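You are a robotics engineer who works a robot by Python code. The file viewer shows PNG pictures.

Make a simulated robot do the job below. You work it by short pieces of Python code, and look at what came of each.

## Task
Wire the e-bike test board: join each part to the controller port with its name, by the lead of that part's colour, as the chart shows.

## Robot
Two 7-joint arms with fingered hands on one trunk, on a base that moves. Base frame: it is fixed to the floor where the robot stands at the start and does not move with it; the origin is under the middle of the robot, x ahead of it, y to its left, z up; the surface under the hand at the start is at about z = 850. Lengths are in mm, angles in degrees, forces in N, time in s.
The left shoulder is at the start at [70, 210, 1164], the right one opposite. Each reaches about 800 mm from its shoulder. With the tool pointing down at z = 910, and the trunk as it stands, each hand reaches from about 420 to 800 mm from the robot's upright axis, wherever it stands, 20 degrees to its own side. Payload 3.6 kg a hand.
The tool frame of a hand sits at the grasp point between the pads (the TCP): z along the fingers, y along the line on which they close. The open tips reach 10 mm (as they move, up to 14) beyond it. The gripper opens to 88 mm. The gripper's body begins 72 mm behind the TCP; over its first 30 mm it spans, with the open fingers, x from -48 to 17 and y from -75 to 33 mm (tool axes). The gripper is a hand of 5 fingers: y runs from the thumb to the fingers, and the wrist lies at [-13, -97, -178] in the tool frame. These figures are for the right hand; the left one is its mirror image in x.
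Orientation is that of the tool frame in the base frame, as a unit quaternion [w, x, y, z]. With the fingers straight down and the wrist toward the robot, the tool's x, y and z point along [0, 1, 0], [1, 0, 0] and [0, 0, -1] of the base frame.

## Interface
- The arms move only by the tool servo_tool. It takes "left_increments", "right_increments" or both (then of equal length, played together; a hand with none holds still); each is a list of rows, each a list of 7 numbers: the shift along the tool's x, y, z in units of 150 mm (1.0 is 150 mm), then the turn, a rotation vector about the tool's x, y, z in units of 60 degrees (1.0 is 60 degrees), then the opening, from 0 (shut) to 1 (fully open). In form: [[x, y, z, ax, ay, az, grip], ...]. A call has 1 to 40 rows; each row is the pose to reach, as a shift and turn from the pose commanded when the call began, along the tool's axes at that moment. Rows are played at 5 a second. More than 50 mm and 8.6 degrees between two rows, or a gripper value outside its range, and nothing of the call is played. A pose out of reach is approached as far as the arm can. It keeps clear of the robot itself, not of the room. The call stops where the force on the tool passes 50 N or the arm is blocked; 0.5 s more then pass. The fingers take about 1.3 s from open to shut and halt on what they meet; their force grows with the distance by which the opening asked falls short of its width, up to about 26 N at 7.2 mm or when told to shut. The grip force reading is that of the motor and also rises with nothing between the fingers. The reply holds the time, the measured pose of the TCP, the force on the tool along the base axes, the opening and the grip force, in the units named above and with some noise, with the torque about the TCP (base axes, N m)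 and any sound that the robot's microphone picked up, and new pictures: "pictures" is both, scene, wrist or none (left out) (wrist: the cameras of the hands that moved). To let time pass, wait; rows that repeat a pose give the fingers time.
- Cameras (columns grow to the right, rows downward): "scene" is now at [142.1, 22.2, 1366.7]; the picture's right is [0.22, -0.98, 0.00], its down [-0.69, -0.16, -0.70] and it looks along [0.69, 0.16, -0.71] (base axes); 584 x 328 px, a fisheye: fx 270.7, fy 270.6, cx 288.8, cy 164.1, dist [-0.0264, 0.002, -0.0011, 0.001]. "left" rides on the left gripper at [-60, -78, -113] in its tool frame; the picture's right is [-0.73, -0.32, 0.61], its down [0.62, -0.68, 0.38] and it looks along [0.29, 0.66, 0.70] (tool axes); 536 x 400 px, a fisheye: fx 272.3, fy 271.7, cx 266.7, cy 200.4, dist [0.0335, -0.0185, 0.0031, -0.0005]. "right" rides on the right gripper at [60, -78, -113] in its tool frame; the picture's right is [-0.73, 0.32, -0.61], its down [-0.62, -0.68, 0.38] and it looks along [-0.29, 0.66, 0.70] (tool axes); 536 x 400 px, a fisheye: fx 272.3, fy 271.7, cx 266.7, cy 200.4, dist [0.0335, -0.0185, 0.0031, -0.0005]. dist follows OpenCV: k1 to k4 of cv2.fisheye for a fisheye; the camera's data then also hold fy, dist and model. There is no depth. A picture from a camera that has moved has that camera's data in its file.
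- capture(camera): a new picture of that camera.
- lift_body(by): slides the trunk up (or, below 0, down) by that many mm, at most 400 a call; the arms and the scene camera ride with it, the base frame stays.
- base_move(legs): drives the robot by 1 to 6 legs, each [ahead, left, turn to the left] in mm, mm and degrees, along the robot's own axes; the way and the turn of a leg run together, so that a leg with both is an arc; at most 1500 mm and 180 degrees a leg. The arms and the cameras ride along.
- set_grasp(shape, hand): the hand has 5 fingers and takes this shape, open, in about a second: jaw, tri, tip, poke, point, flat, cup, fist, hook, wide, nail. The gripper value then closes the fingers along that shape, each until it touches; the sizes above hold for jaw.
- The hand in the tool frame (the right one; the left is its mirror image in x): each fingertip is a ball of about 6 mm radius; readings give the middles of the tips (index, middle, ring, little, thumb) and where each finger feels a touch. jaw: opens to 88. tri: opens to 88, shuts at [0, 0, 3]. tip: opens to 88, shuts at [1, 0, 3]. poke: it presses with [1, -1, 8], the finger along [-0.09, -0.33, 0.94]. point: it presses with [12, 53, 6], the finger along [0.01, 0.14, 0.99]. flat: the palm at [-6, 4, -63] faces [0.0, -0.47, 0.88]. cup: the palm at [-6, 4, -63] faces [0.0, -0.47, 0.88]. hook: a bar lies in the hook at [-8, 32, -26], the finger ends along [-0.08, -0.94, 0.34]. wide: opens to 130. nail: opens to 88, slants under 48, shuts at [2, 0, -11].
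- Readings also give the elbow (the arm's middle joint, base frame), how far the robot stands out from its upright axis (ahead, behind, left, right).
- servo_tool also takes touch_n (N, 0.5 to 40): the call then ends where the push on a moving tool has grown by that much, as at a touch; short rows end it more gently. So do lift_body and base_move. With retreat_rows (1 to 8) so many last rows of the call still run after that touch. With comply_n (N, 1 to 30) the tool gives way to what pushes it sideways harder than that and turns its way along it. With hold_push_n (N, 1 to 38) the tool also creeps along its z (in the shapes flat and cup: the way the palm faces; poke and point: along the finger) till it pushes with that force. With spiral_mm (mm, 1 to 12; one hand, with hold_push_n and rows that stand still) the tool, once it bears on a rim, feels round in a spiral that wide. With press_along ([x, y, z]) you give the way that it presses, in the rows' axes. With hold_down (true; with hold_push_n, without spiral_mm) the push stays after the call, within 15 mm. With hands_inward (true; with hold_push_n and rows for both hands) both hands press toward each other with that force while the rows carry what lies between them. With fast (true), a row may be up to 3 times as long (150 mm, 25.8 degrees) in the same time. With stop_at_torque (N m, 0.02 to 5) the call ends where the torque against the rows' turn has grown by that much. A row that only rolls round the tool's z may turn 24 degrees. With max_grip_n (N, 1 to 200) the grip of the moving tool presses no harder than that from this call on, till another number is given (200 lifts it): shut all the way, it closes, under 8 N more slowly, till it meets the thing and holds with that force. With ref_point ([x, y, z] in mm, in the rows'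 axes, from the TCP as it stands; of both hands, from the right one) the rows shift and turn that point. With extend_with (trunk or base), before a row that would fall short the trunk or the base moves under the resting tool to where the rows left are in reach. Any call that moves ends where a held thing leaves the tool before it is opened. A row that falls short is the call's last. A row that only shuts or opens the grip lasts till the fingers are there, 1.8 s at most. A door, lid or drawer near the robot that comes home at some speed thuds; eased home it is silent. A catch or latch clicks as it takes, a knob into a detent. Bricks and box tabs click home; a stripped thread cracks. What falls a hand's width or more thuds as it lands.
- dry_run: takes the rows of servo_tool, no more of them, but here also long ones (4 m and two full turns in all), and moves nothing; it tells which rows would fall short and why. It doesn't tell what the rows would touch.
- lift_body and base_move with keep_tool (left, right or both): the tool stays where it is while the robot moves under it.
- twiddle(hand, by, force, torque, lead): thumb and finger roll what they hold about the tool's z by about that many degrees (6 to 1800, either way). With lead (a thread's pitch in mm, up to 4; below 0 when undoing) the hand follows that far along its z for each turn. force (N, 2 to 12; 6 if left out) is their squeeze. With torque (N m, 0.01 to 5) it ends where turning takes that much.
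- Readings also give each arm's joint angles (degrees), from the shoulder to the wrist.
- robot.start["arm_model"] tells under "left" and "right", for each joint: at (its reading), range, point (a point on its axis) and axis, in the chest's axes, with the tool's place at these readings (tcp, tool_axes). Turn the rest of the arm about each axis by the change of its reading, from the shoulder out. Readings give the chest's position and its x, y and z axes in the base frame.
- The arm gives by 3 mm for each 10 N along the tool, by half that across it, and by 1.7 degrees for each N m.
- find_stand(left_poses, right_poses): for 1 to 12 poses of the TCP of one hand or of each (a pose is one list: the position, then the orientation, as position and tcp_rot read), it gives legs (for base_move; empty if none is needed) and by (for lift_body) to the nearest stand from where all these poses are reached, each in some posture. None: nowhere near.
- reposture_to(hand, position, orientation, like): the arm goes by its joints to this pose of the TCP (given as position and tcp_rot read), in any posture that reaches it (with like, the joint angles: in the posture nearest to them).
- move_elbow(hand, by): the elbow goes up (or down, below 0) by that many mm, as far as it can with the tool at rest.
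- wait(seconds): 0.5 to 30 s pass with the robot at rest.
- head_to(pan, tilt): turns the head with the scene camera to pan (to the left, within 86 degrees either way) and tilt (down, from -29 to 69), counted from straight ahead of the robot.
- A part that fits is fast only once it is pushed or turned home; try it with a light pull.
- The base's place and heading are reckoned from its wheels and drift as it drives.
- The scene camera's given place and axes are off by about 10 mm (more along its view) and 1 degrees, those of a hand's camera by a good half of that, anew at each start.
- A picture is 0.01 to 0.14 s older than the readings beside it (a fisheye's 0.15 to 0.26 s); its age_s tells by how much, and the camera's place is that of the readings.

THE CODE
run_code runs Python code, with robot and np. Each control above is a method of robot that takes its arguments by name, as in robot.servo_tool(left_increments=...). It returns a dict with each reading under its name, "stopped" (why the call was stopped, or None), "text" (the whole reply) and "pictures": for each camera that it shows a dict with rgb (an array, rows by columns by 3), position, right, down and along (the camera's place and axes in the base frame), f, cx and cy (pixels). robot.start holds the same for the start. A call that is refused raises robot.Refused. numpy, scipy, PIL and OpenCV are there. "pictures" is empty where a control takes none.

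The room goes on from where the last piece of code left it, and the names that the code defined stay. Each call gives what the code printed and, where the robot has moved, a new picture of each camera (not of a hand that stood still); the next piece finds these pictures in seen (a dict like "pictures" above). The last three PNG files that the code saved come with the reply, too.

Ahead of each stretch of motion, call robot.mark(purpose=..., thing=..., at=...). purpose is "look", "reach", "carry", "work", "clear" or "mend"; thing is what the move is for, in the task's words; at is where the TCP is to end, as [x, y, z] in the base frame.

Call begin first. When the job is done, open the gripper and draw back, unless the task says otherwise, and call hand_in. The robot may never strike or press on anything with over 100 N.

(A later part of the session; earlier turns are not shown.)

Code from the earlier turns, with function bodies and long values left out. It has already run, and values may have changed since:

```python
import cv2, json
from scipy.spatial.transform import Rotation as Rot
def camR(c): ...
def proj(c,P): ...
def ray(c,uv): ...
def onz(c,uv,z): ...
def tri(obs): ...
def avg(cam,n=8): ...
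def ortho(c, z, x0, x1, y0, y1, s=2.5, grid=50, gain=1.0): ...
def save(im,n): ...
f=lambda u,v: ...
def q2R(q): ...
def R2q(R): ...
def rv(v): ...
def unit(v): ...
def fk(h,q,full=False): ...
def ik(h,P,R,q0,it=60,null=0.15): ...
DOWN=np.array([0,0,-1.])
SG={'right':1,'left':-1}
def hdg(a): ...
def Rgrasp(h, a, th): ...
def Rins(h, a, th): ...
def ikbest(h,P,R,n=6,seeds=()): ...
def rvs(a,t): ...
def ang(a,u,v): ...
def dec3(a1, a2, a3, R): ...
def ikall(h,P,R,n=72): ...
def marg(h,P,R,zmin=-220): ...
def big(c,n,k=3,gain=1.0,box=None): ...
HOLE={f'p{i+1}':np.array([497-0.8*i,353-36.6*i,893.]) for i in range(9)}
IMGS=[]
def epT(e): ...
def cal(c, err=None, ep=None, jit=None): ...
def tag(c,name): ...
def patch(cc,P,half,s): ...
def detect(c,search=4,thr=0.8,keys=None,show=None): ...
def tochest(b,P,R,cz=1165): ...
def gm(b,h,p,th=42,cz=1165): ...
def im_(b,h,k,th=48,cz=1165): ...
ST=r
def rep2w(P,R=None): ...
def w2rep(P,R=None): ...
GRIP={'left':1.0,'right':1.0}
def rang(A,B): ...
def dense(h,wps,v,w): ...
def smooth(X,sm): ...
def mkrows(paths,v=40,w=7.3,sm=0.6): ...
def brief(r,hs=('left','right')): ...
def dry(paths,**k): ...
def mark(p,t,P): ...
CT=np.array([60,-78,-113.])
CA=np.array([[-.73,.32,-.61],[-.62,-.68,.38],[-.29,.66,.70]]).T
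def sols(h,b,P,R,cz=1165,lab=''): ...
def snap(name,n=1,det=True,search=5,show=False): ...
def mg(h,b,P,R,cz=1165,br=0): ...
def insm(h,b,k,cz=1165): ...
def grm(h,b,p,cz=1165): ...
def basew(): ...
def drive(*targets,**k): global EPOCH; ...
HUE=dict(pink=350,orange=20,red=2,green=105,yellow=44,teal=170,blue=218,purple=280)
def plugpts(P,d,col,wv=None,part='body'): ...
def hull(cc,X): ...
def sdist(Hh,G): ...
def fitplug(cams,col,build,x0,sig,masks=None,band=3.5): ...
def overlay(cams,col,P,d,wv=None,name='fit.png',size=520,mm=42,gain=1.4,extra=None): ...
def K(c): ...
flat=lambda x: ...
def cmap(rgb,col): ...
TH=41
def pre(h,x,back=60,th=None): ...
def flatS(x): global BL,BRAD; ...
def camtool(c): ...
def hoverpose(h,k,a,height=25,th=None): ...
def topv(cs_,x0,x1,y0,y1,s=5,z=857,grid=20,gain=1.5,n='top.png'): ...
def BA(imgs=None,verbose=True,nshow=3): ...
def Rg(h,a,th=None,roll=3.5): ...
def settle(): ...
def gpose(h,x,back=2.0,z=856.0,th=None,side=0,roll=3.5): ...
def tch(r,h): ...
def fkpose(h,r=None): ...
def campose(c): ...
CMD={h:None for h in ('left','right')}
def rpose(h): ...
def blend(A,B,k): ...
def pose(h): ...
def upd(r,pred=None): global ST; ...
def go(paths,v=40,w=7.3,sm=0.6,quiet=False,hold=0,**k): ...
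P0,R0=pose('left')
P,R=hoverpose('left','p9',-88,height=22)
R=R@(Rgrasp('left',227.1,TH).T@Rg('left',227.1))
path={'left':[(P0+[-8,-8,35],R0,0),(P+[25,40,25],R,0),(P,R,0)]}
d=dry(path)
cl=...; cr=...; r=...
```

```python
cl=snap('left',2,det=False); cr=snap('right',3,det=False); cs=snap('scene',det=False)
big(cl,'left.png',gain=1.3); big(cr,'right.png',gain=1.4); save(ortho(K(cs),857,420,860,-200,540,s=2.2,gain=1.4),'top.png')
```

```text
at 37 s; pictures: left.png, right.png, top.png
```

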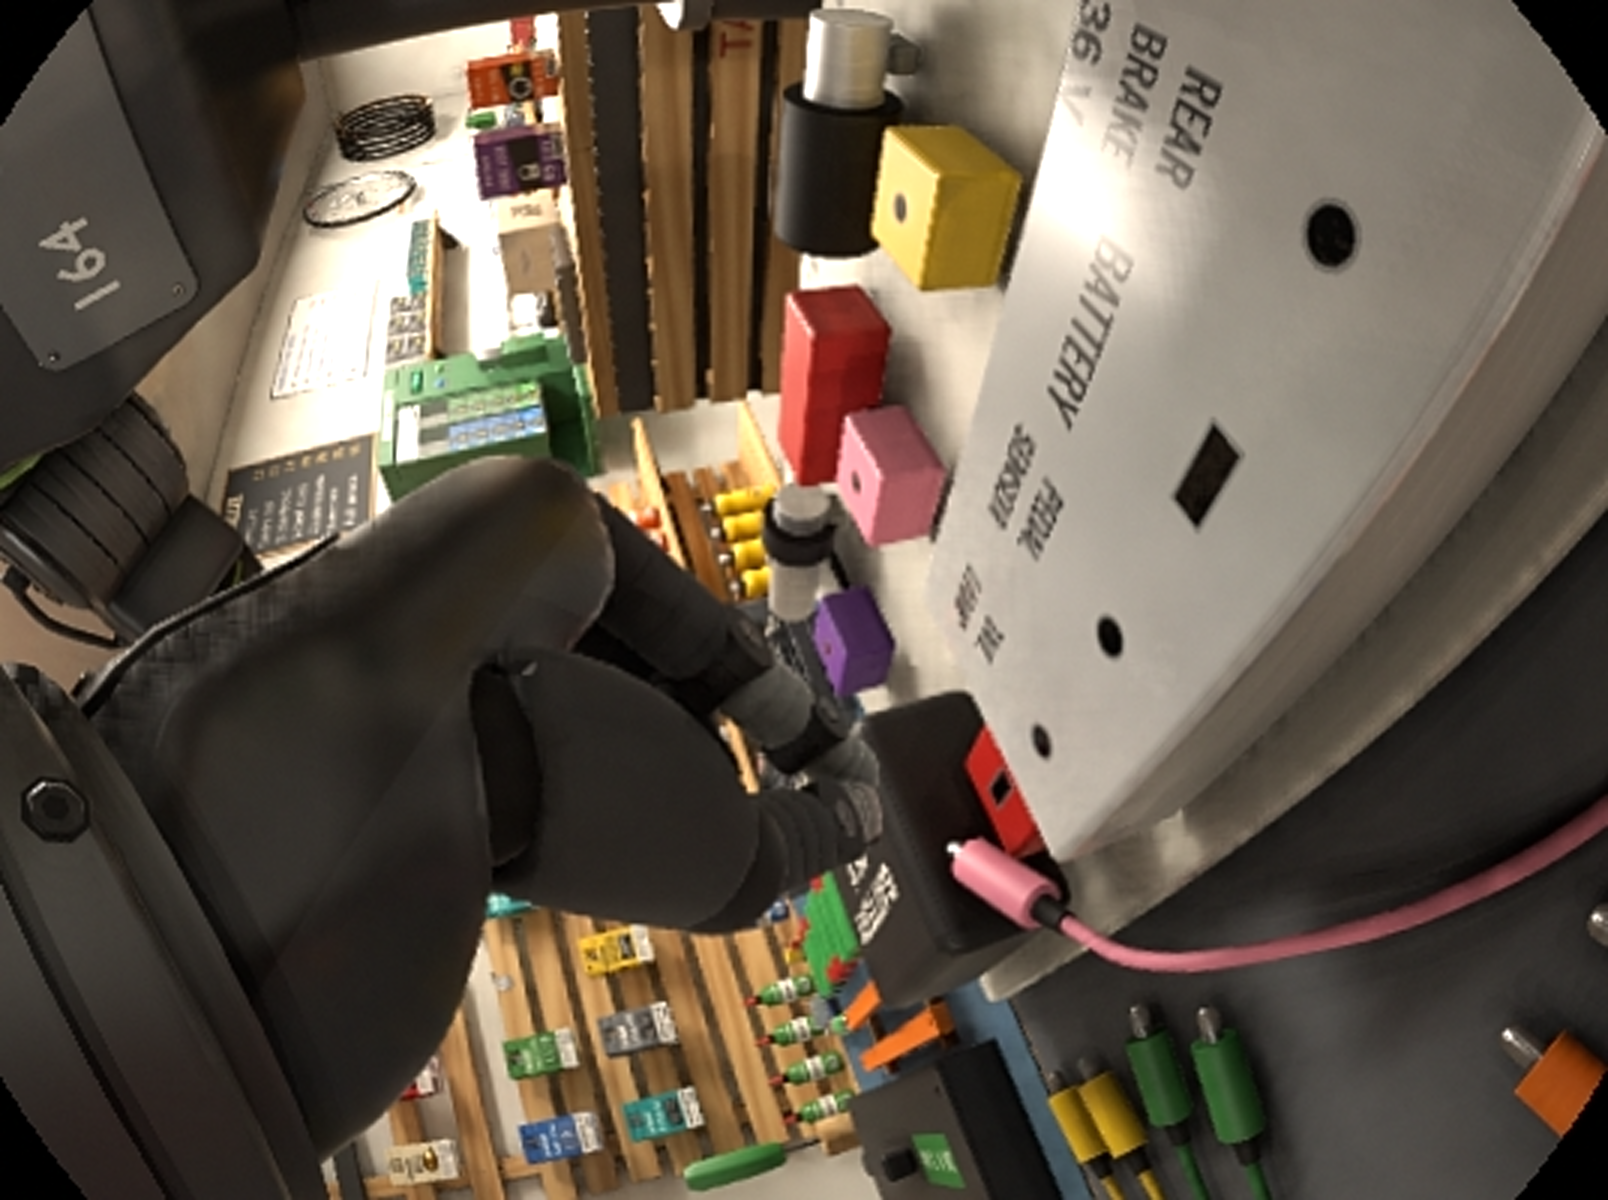

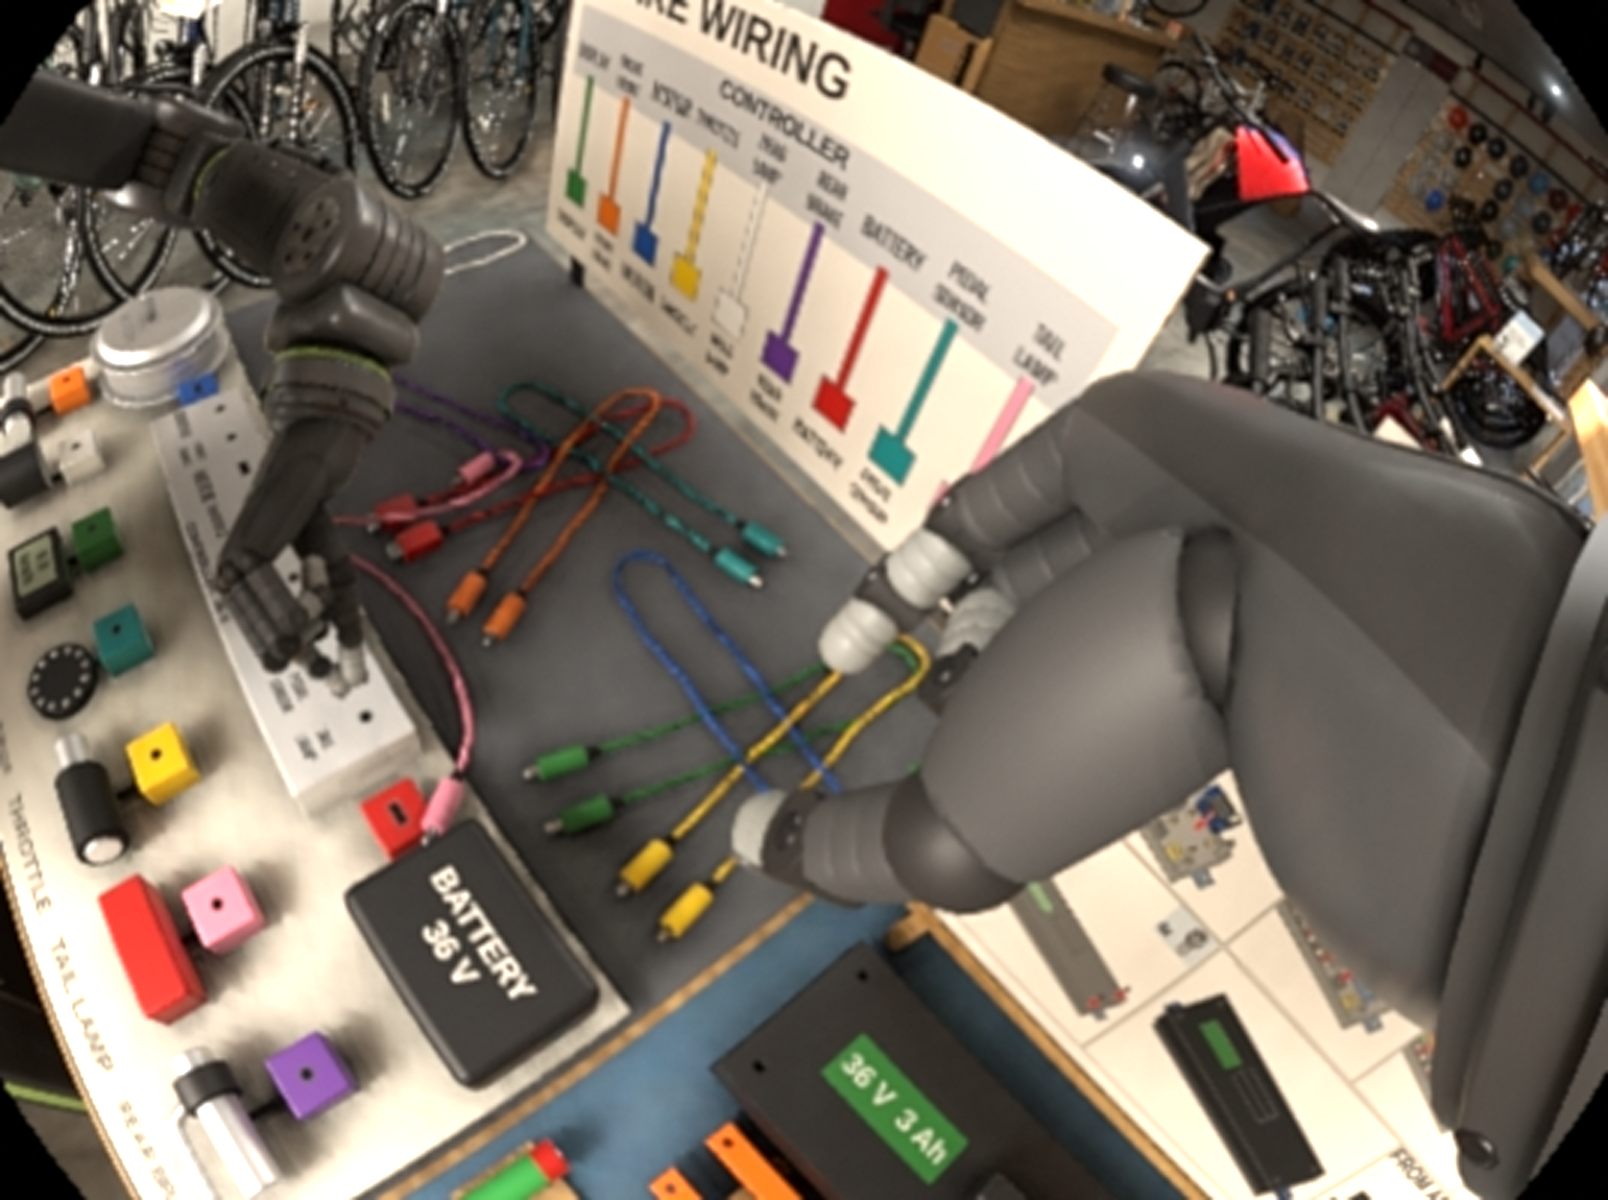

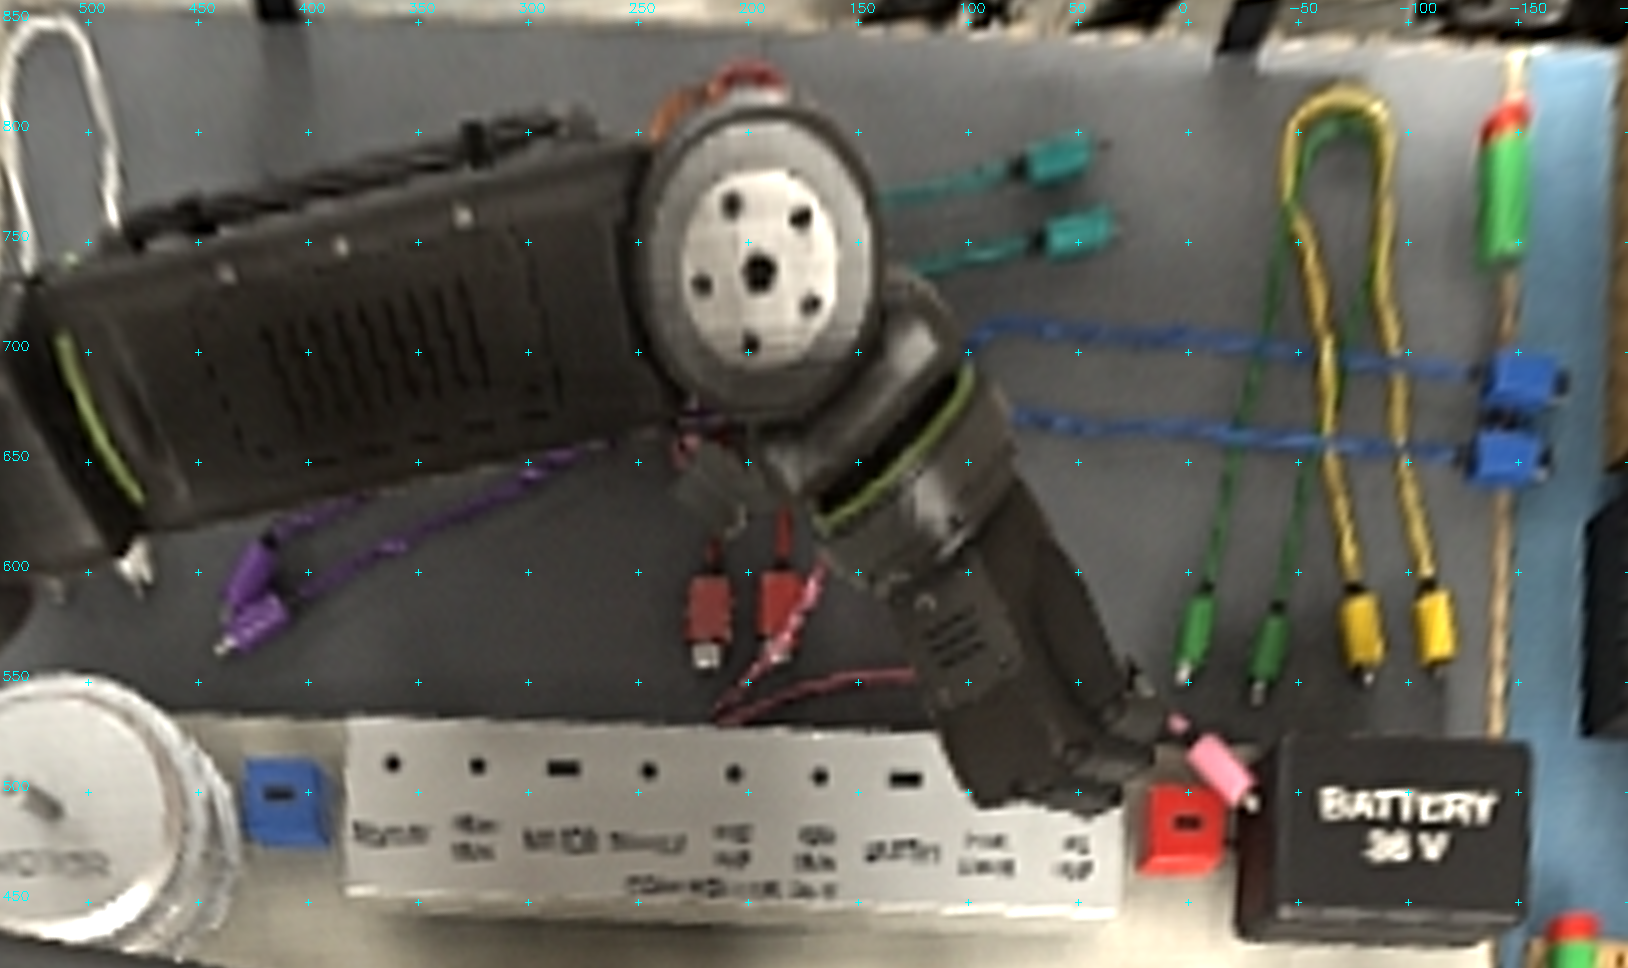

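```python
def dirv(a,e): return hdg(a)*np.cos(np.radians(e))+np.array([0,0,np.sin(np.radians(e))])
free=lambda x:(x[:3],dirv(x[3],x[4]),None)
V=[K(cl),K(cr),K(cs)]
P,e=tri([(V[0],f(1000,882)),(V[1],f(444,803)),(V[2],(391,174))]); print(P,e)
xB,e=fitplug(V,'pink',free,np.r_[P,225,20],[5,5,5,20,20]); print(xB,e)
overlay(V,'pink',*free(xB),mm=50)
save(ortho(K(cr),857,500,760,100,380,s=5,grid=20,gain=1.7),'top.png')
```

```text
[497.67  -1.   890.57] [1.0996920328453101, 1.008685228463343, 0.3909102864087634]
[495.92   2.08 890.91 183.39  29.65] 0.36401723715191897
at 37 s; pictures: fit.png, top.png
```

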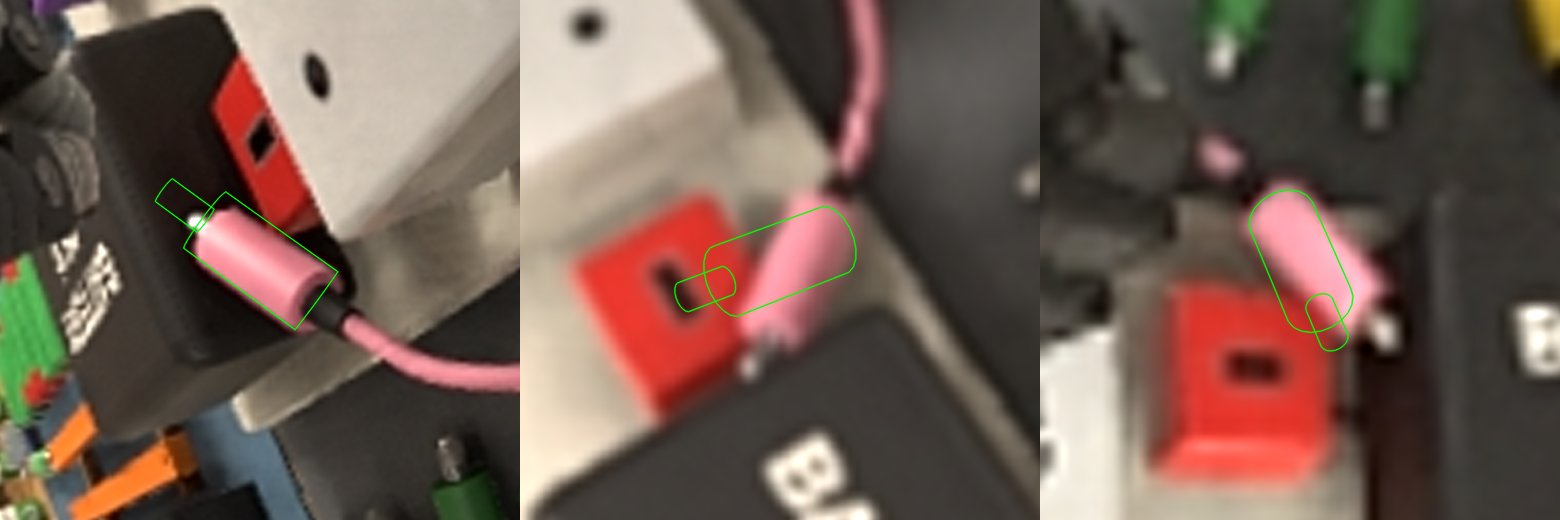

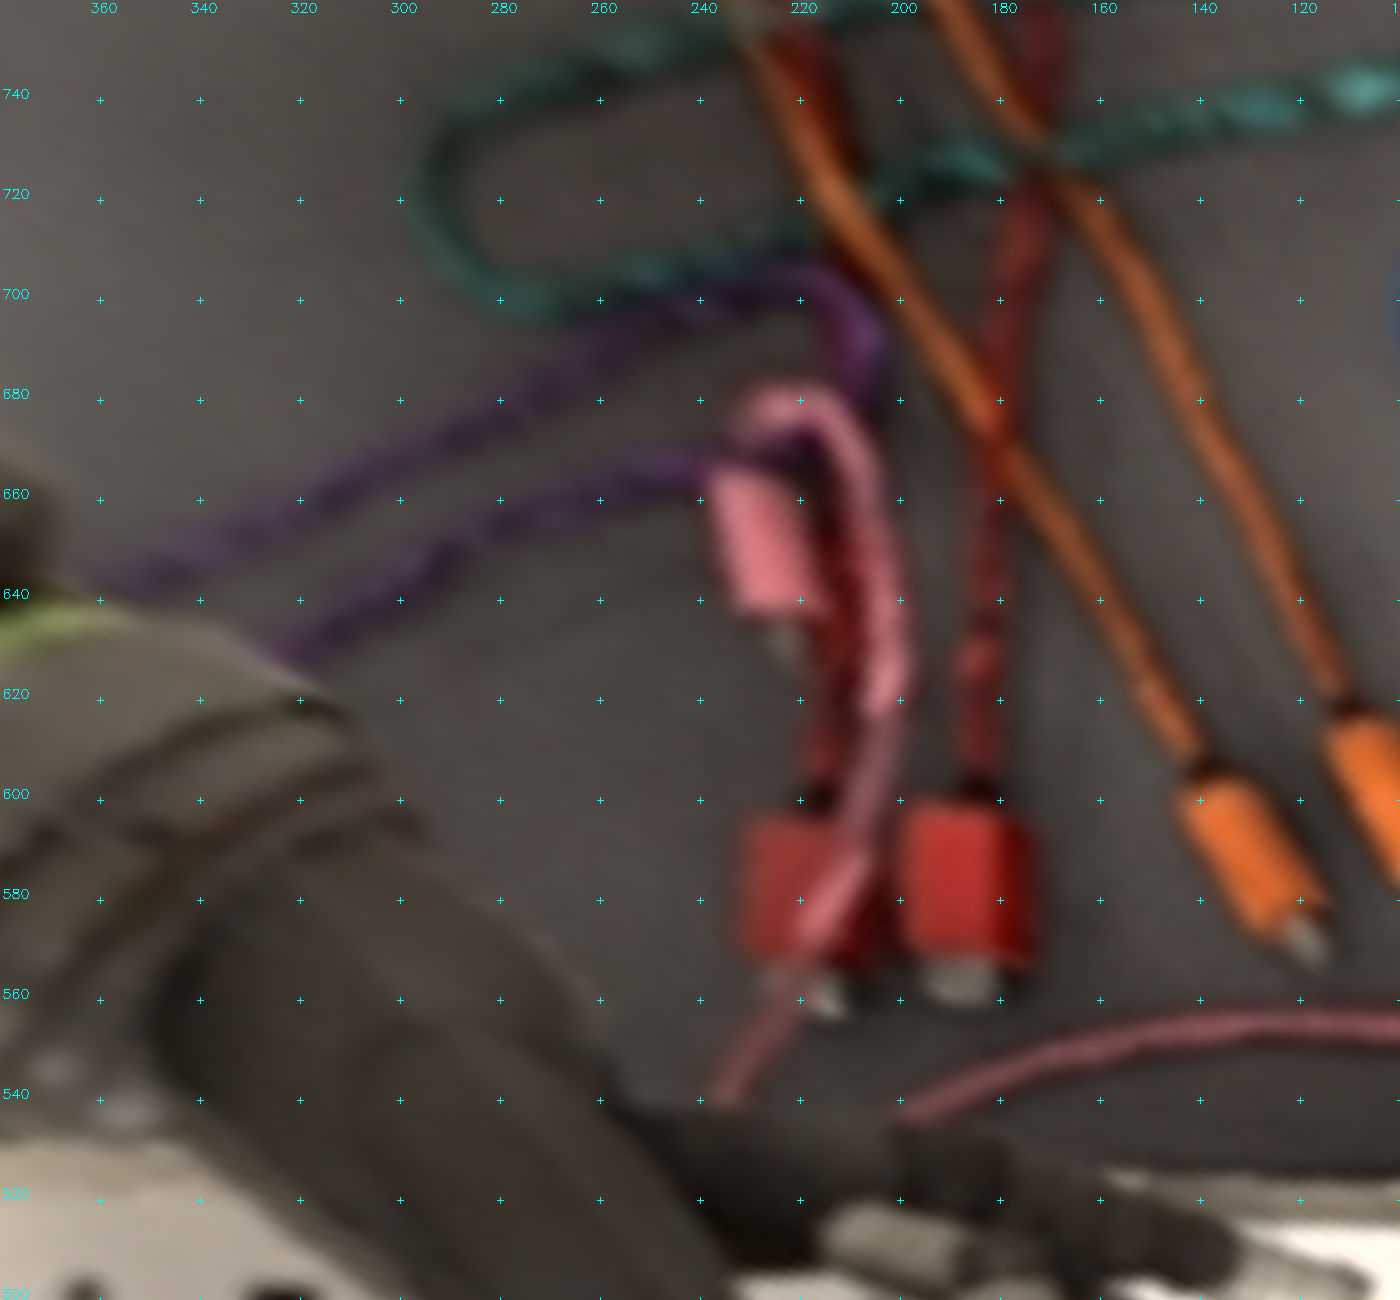

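```python
def cmap(rgb,col):
    x=np.clip(np.asarray(rgb,np.float32),0,255)/255
    hsv=cv2.cvtColor(x,cv2.COLOR_RGB2HSV); H,S,V=hsv[...,0],hsv[...,1],hsv[...,2]
    if col=='white': return np.clip((V-0.28)/0.35,0,1)*(S<0.4)
    dh=np.abs((H-HUE[col]+180)%360-180); tol=dict(pink=16,orange=12,red=12,yellow=13).get(col,35)
    m=np.clip(S*V-0.12*V,0,1)/(V+0.35)*np.clip((tol+8-dh)/8,0,1)
    if col=='pink': m*=np.clip((0.68-S)/0.1,0,1)
    return m
xB,e=fitplug(V,'pink',free,np.r_[497.7,-1,890.6,225,20],[3,3,3,20,20]); print(xB,e)
overlay(V,'pink',*free(xB),mm=50)
save(np.hstack([ortho(V[1],z,430,560,-60,70,s=6,grid=10,gain=1.3) for z in (884,905)]),'top.png')
```

```text
[496.83  -1.22 889.56 216.21  11.16] 0.2072773409887436
at 37 s; pictures: fit.png, top.png
```

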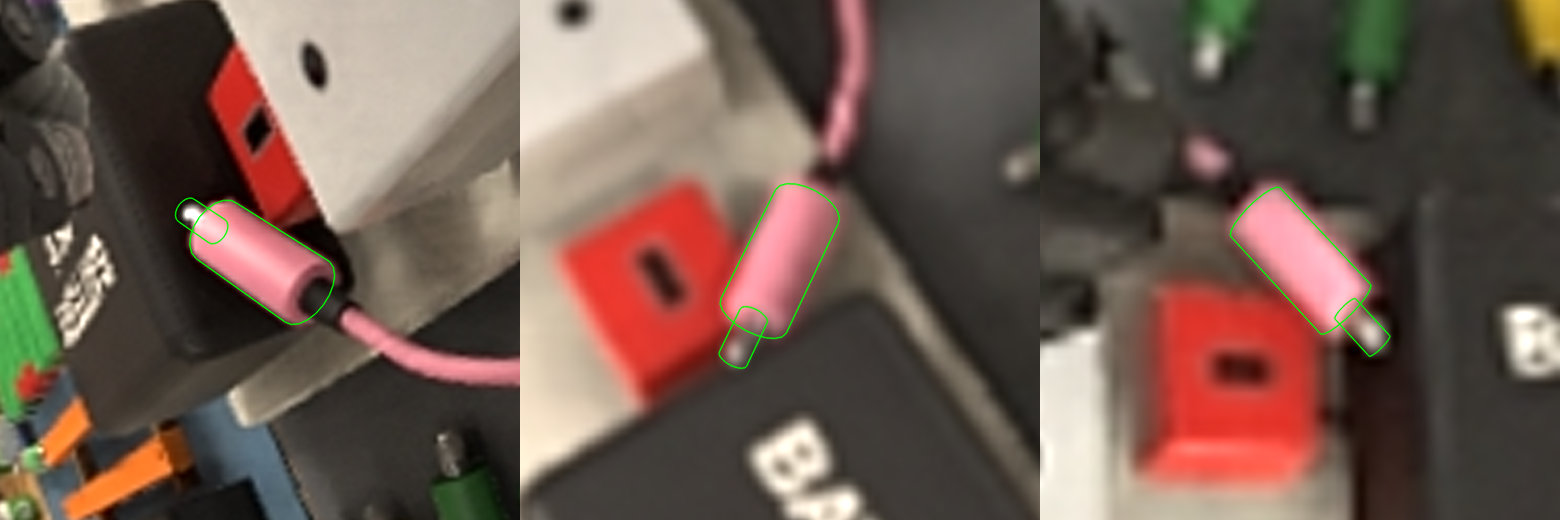

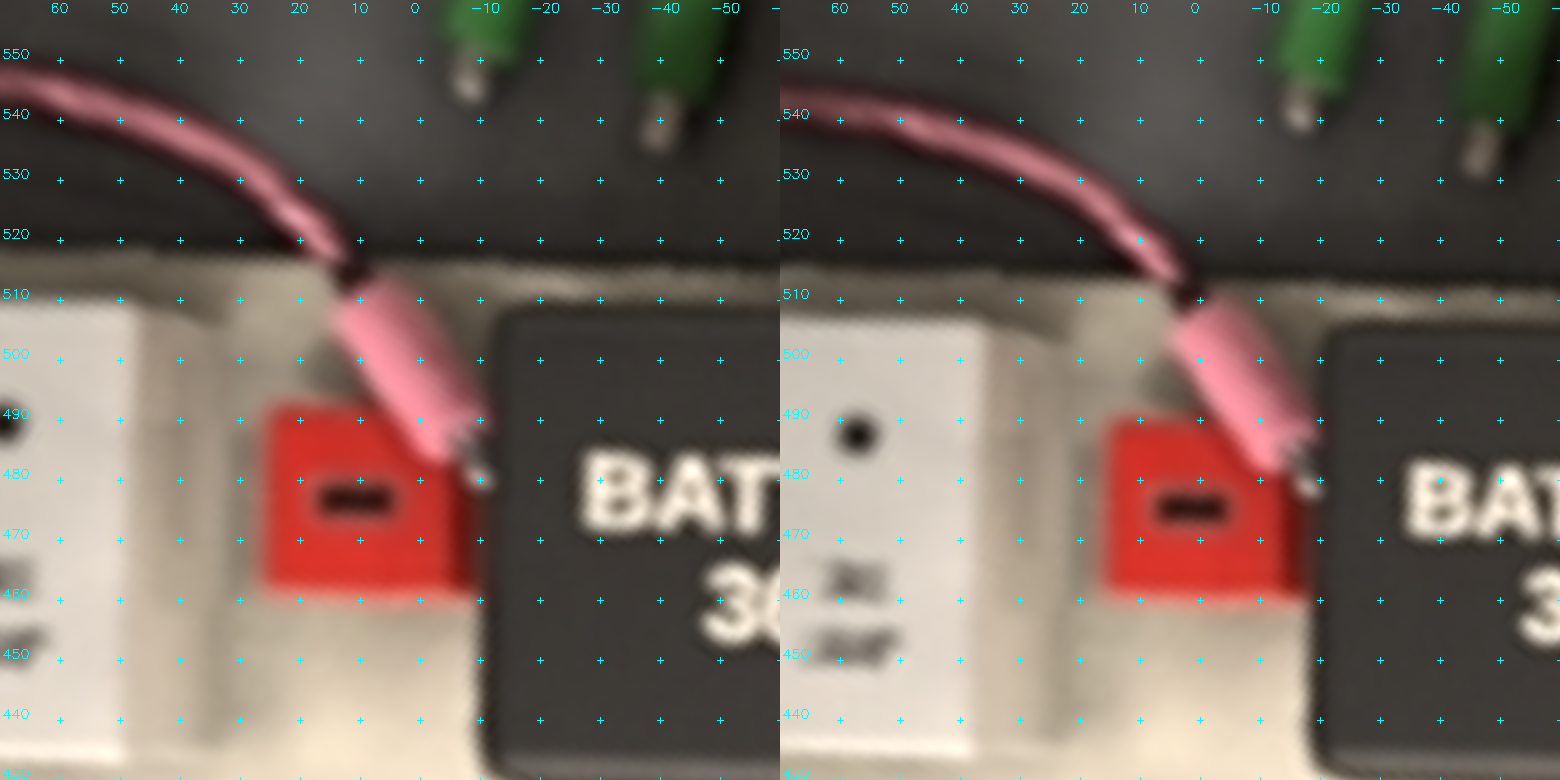

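```python
def Rplug(h,d,th=41,roll=0):
    d=unit(d); dn=unit(DOWN-(DOWN@d)*d); c,s=np.cos(np.radians(th)),np.sin(np.radians(th))
    z=dn*c+d*s; x=(d*c-dn*s)*SG[h]; R=np.array([x,np.cross(z,x),z]).T
    return rv(np.cross(R[:,1],dn)*np.radians(roll))@R
dB=dirv(xB[3],xB[4]); 
for roll in (0,10,20):
  for th in (35,41):
    R=Rplug('left',dB,th,roll); P=xB[:3]-4*dB-R@[0,-0.5,1.5]
    print(roll,th,mg('left',basew(),P,R,1224,-1),np.round(P+np.array([[0,15,3.5],[0,-16,3.5],[0,-27,-20],[0,-40,-45],[0,30,-25],[38,20,-40],[48,0,-72]])@R.T).astype(int).tolist())
R=Rplug('left',dB,39,12); PB=xB[:3]-4*dB-R@[0,-0.5,1.5]; RB=R
P0,R0=pose('left')
path={'left':[(P0+[15,15,35],blend((P0,R0),(PB,R),0.15)[1],0.2),(PB-50*R[:,2]+[0,0,35],R,0.27),(PB-50*R[:,2],R,0.27)]}
d=dry(path)
```

```text
0 35 41.96660421692516 [[508, -12, 887], [490, 13, 887], [497, 32, 904], [504, 53, 921], [533, -12, 907], [557, 18, 890], [570, 52, 905]]
0 41 44.77573255586057 [[508, -12, 888], [490, 13, 888], [498, 33, 902], [506, 55, 917], [535, -11, 905], [557, 18, 884], [571, 52, 896]]
10 35 42.90286196501256 [[507, -12, 885], [490, 13, 890], [500, 29, 908], [509, 48, 927], [535, -16, 902], [558, 16, 886], [573, 47, 905]]
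10 41 43.86025643731392 [[507, -12, 885], [490, 13, 890], [501, 30, 906], [511, 50, 924], [536, -14, 900], [557, 17, 881], [573, 49, 896]]
20 35 38.88661499799832 [[506, -12, 882], [491, 13, 893], [503, 26, 912], [515, 42, 932], [535, -18, 896], [558, 15, 883], [576, 42, 903]]
20 41 40.18622051313335 [[506, -12, 882], [491, 13, 893], [504, 28, 910], [517, 44, 928], [536, -17, 894], [557, 16, 877], [575, 46, 894]]
24 rows: every row is in reach
left fingertips at the last pose, as now bent (base frame): [[533.0, 12.0, 919.0], [567.0, 35.0, 942.0], [576.0, 46.0, 936.0], [583.0, 53.0, 933.0], [534.0, 19.0, 917.0]]
at 37 s; pictures: scene
```

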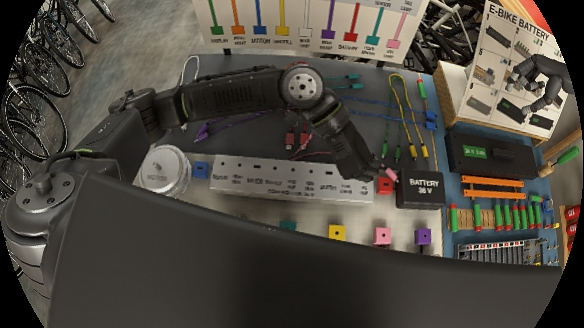

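```python
mark('mend','pink lead, dropped plug',PB); r=go(path); settle()
cl=snap('left',2,show=True); cr=snap('right',3); cs=snap('scene'); BA()
V=[K(cl),K(cr),K(cs)]
x,e=fitplug(V,'pink',free,xB,[3,3,3,10,10]); print(x,e)
overlay(V,'pink',*free(x),mm=50); big(cl,'left.png',gain=1.3); save(ortho(K(cs),857,420,860,-200,540,s=2.2,gain=1.4),'top.png')
```

```text
t 37.5 stopped: stopped in row 1 (left hand): the held thing left the tool; the commanded pose is now the measured one | base [175.3, 196.6, -9.8] chest z 1224.3
  >> left joints allow a turn about the tool's z of [170.0, -80.0]
  >> stopped in row 1 (left hand) the held thing left the tool; the commanded pose is now the measured one
  left [484.64  63.05 939.1 ] F [0.9, -0.8, 0.2] w 0.1 gf 8.9 q [  47   30  -72  113   99  -59 -118]
p6 0.97 [-0.06 -0.09]; p7 0.98 [-0.08 -0.13]; p8 0.99 [-0.07 -0.09]; p9 0.98 [-0.05 -0.05]; red 0.95 [-0.17 -0.27]; yellow 0.97 [-0.33 -0.14]; pink 0.94 [-0.25 -0.16]; purple 0.81 [-0.04  0.07]; 
left [-5.1  -7.3   5.15 -0.39  0.44  0.04] sd [0.51 0.27 0.64 0.08 0.05 0.07]
right [-4.88  6.8   2.82 -0.05 -0.23 -0.01] sd [0.64 0.88 0.67 0.07 0.09 0.07]
EP [2.61 2.06 0.11] [0.45 0.42 0.06] p1 [496.58 350.33 896.06] p9 [487.74  62.34 896.06] [0.46 0.56 0.6 ] row z 884.0
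left 8 rms 0.03 max 0.05 jit [ 0.03 -0.05 -0.03 -0.02  0.    0.02]
right 13 rms 0.05 max 0.10 jit [-0.01  0.07 -0.11 -0.03 -0.03  0.  ]
scene 12 rms 0.04 max 0.08 jit [-0.06 -0.02  0.07 -0.04 -0.02 -0.01]
[496.67  -1.14 889.76 216.09  11.19] 0.20445080821894224
at 39 s; pictures: scene, fit.png, left.png, top.png
```

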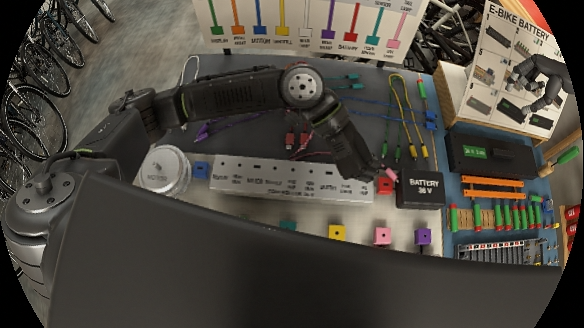

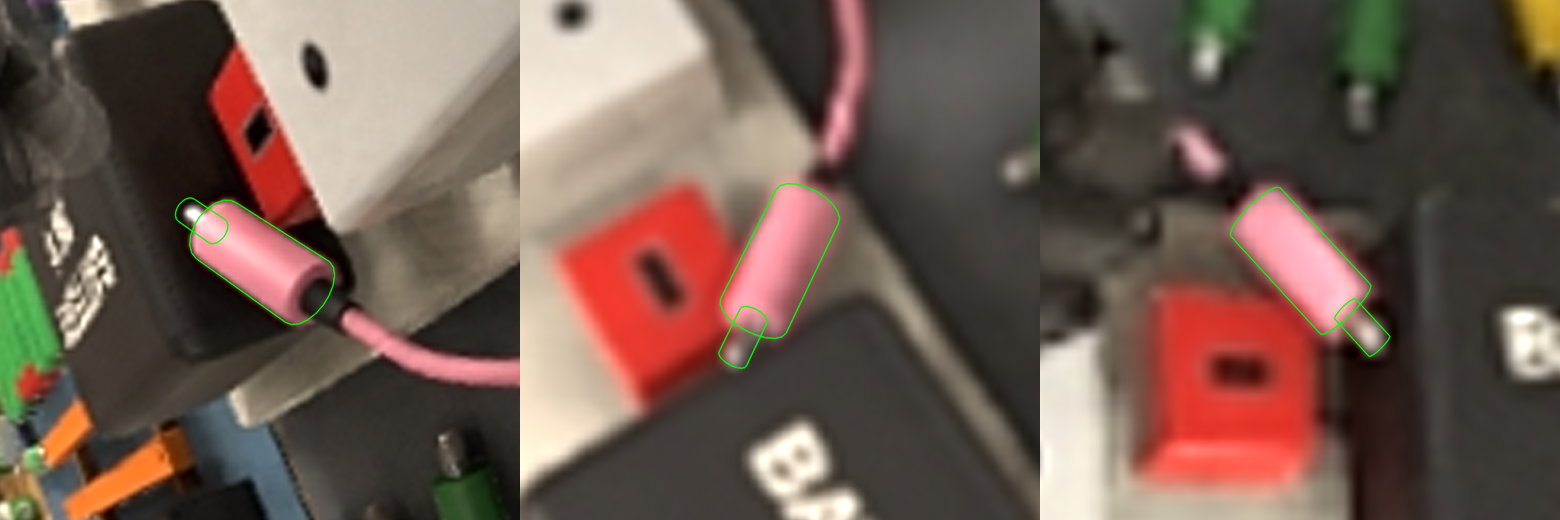

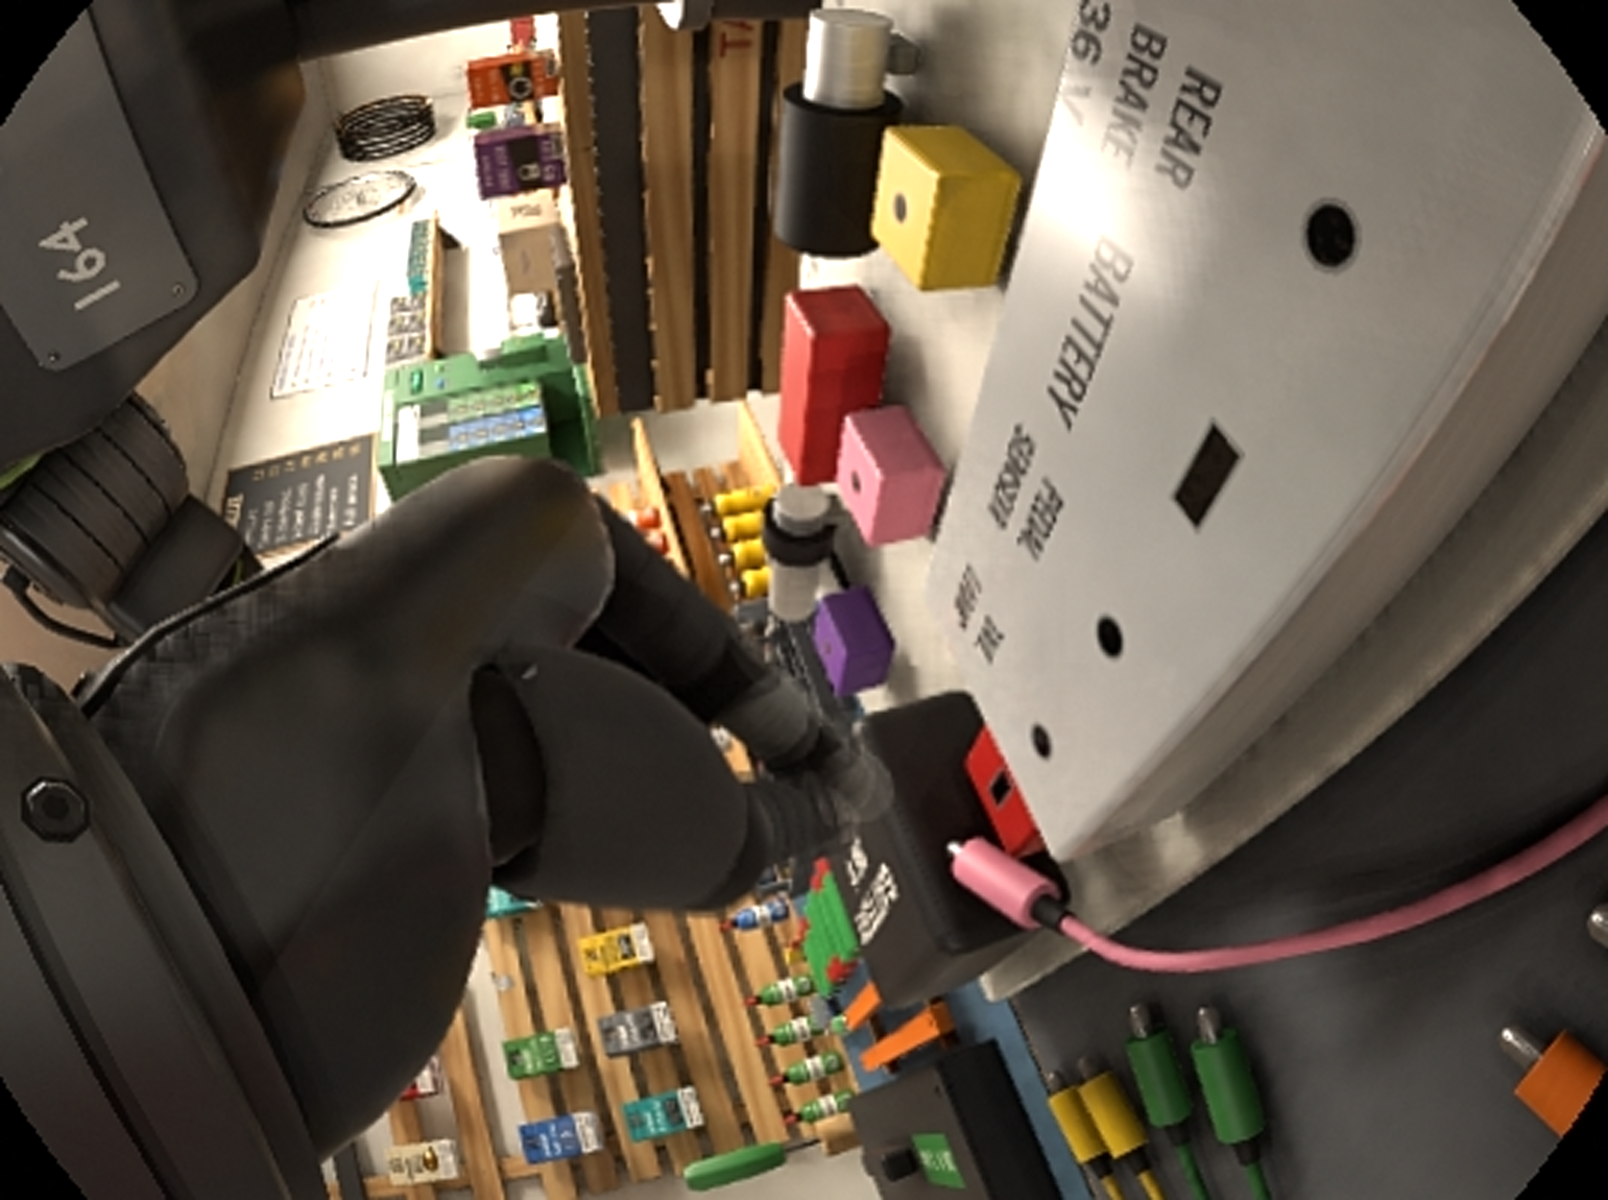

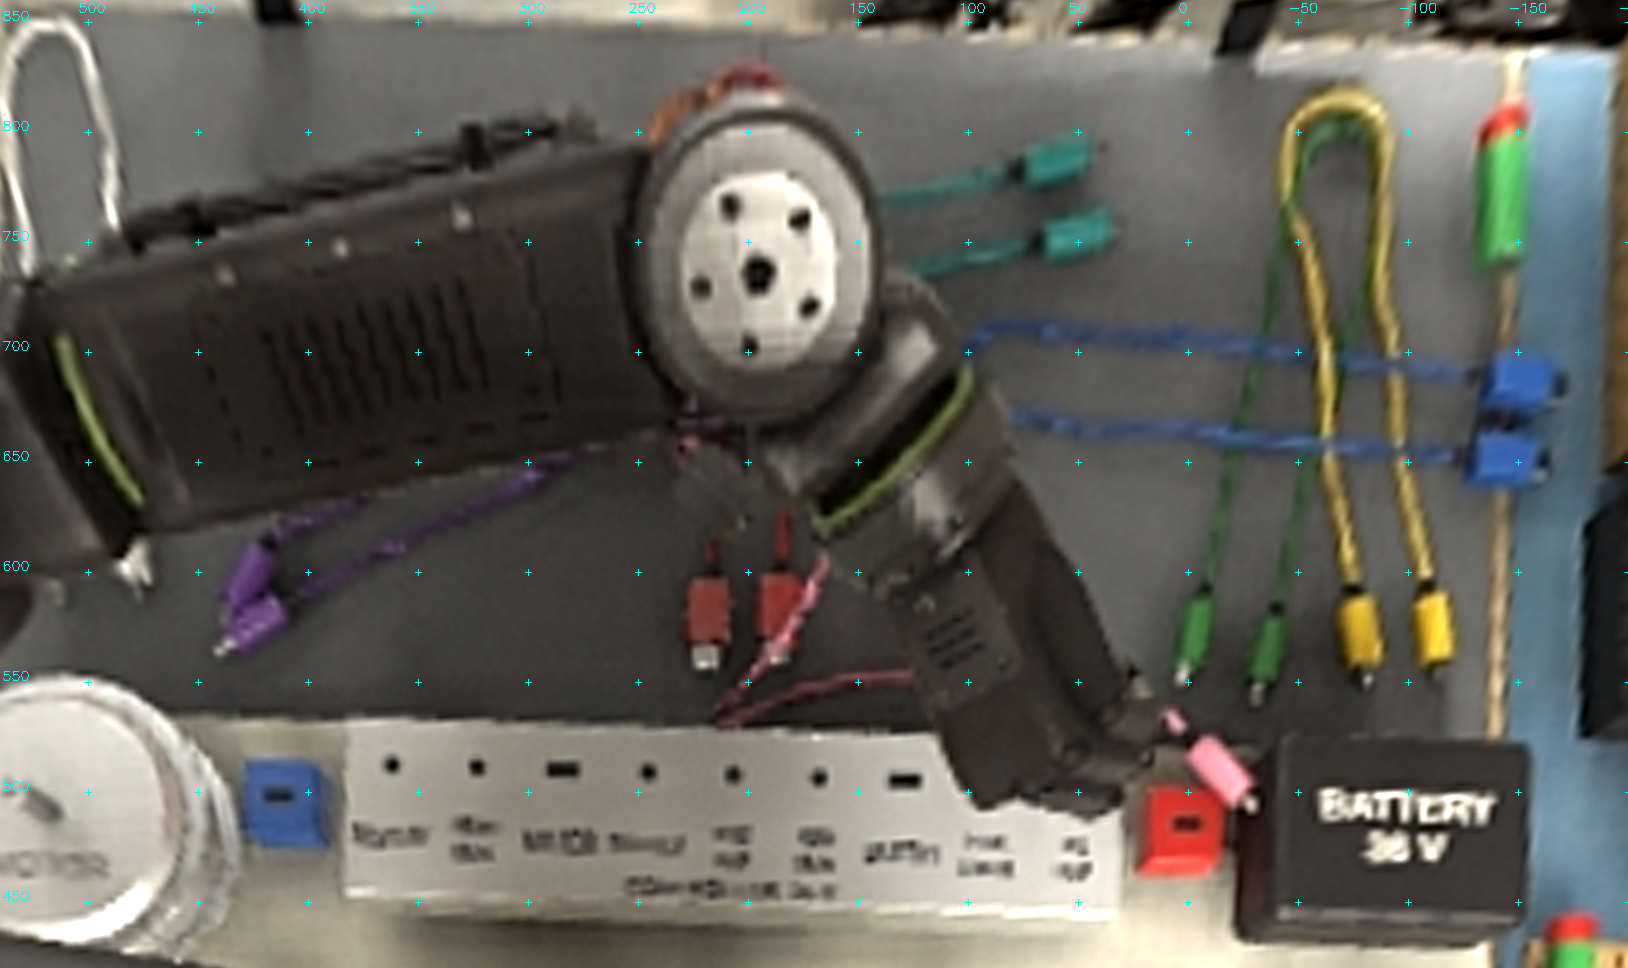

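```python
GRIP['left']=0.2
P0,R0=pose('left'); R=RB
path={'left':[(P0+[15,15,35],blend((P0,R0),(PB,R),0.15)[1],0.27),(PB-50*R[:,2]+[0,0,35],R,0.27),(PB-50*R[:,2],R,0.27)]}
mark('mend','pink lead, dropped plug',PB); r=go(path); settle()
cl=snap('left',1,show=True); cr=snap('right',3); cs=snap('scene'); BA()
V=[K(cl),K(cr),K(cs)]
x,e=fitplug(V,'pink',free,xB,[3,3,3,10,10]); print(x,e)
overlay(V,'pink',*free(x),mm=50); big(cl,'left.png',gain=1.3); big(cr,'right.png',k=6,gain=1.5,box=(40,60,300,300))
```

```text
t 44.8 stopped: None | base [175.3, 196.6, -9.8] chest z 1224.6
  >> left joints allow a turn about the tool's z of [70.0, -110.0]
  left [537.29  17.75 920.85] F [-0.2, 0.6, 0.5] w 21.8 gf 0.1 q [ 58  23 -82  96  91 -44  33]
p9 0.98 [-1.88 -0.29]; red 0.98 [-1.99 -0.5 ]; purple 0.99 [-3.29 -1.04]; 
left [-5.81 -7.31  4.68 -0.34  0.42  0.07] sd [0.41 0.24 0.58 0.07 0.05 0.07]
right [-5.02  6.23  2.01 -0.08 -0.2   0.04] sd [0.55 0.8  0.56 0.06 0.08 0.06]
EP [2.66 2.08 0.13] [0.44 0.4  0.06] p1 [496.82 350.72 896.77] p9 [487.71  62.67 896.78] [0.44 0.53 0.51] row z 884.7
left 3 rms 0.04 max 0.08 jit [-0.33  0.04  0.12  0.   -0.1   0.01]
right 18 rms 0.05 max 0.16 jit [ 0.01  0.09 -0.09 -0.02 -0.03  0.  ]
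scene 14 rms 0.04 max 0.08 jit [-0.16 -0.04  0.02 -0.04 -0.   -0.  ]
[496.55  -1.16 890.73 216.83  15.32] 0.1359404424802675
at 45 s; pictures: scene, left, fit.png, left.png, right.png
```

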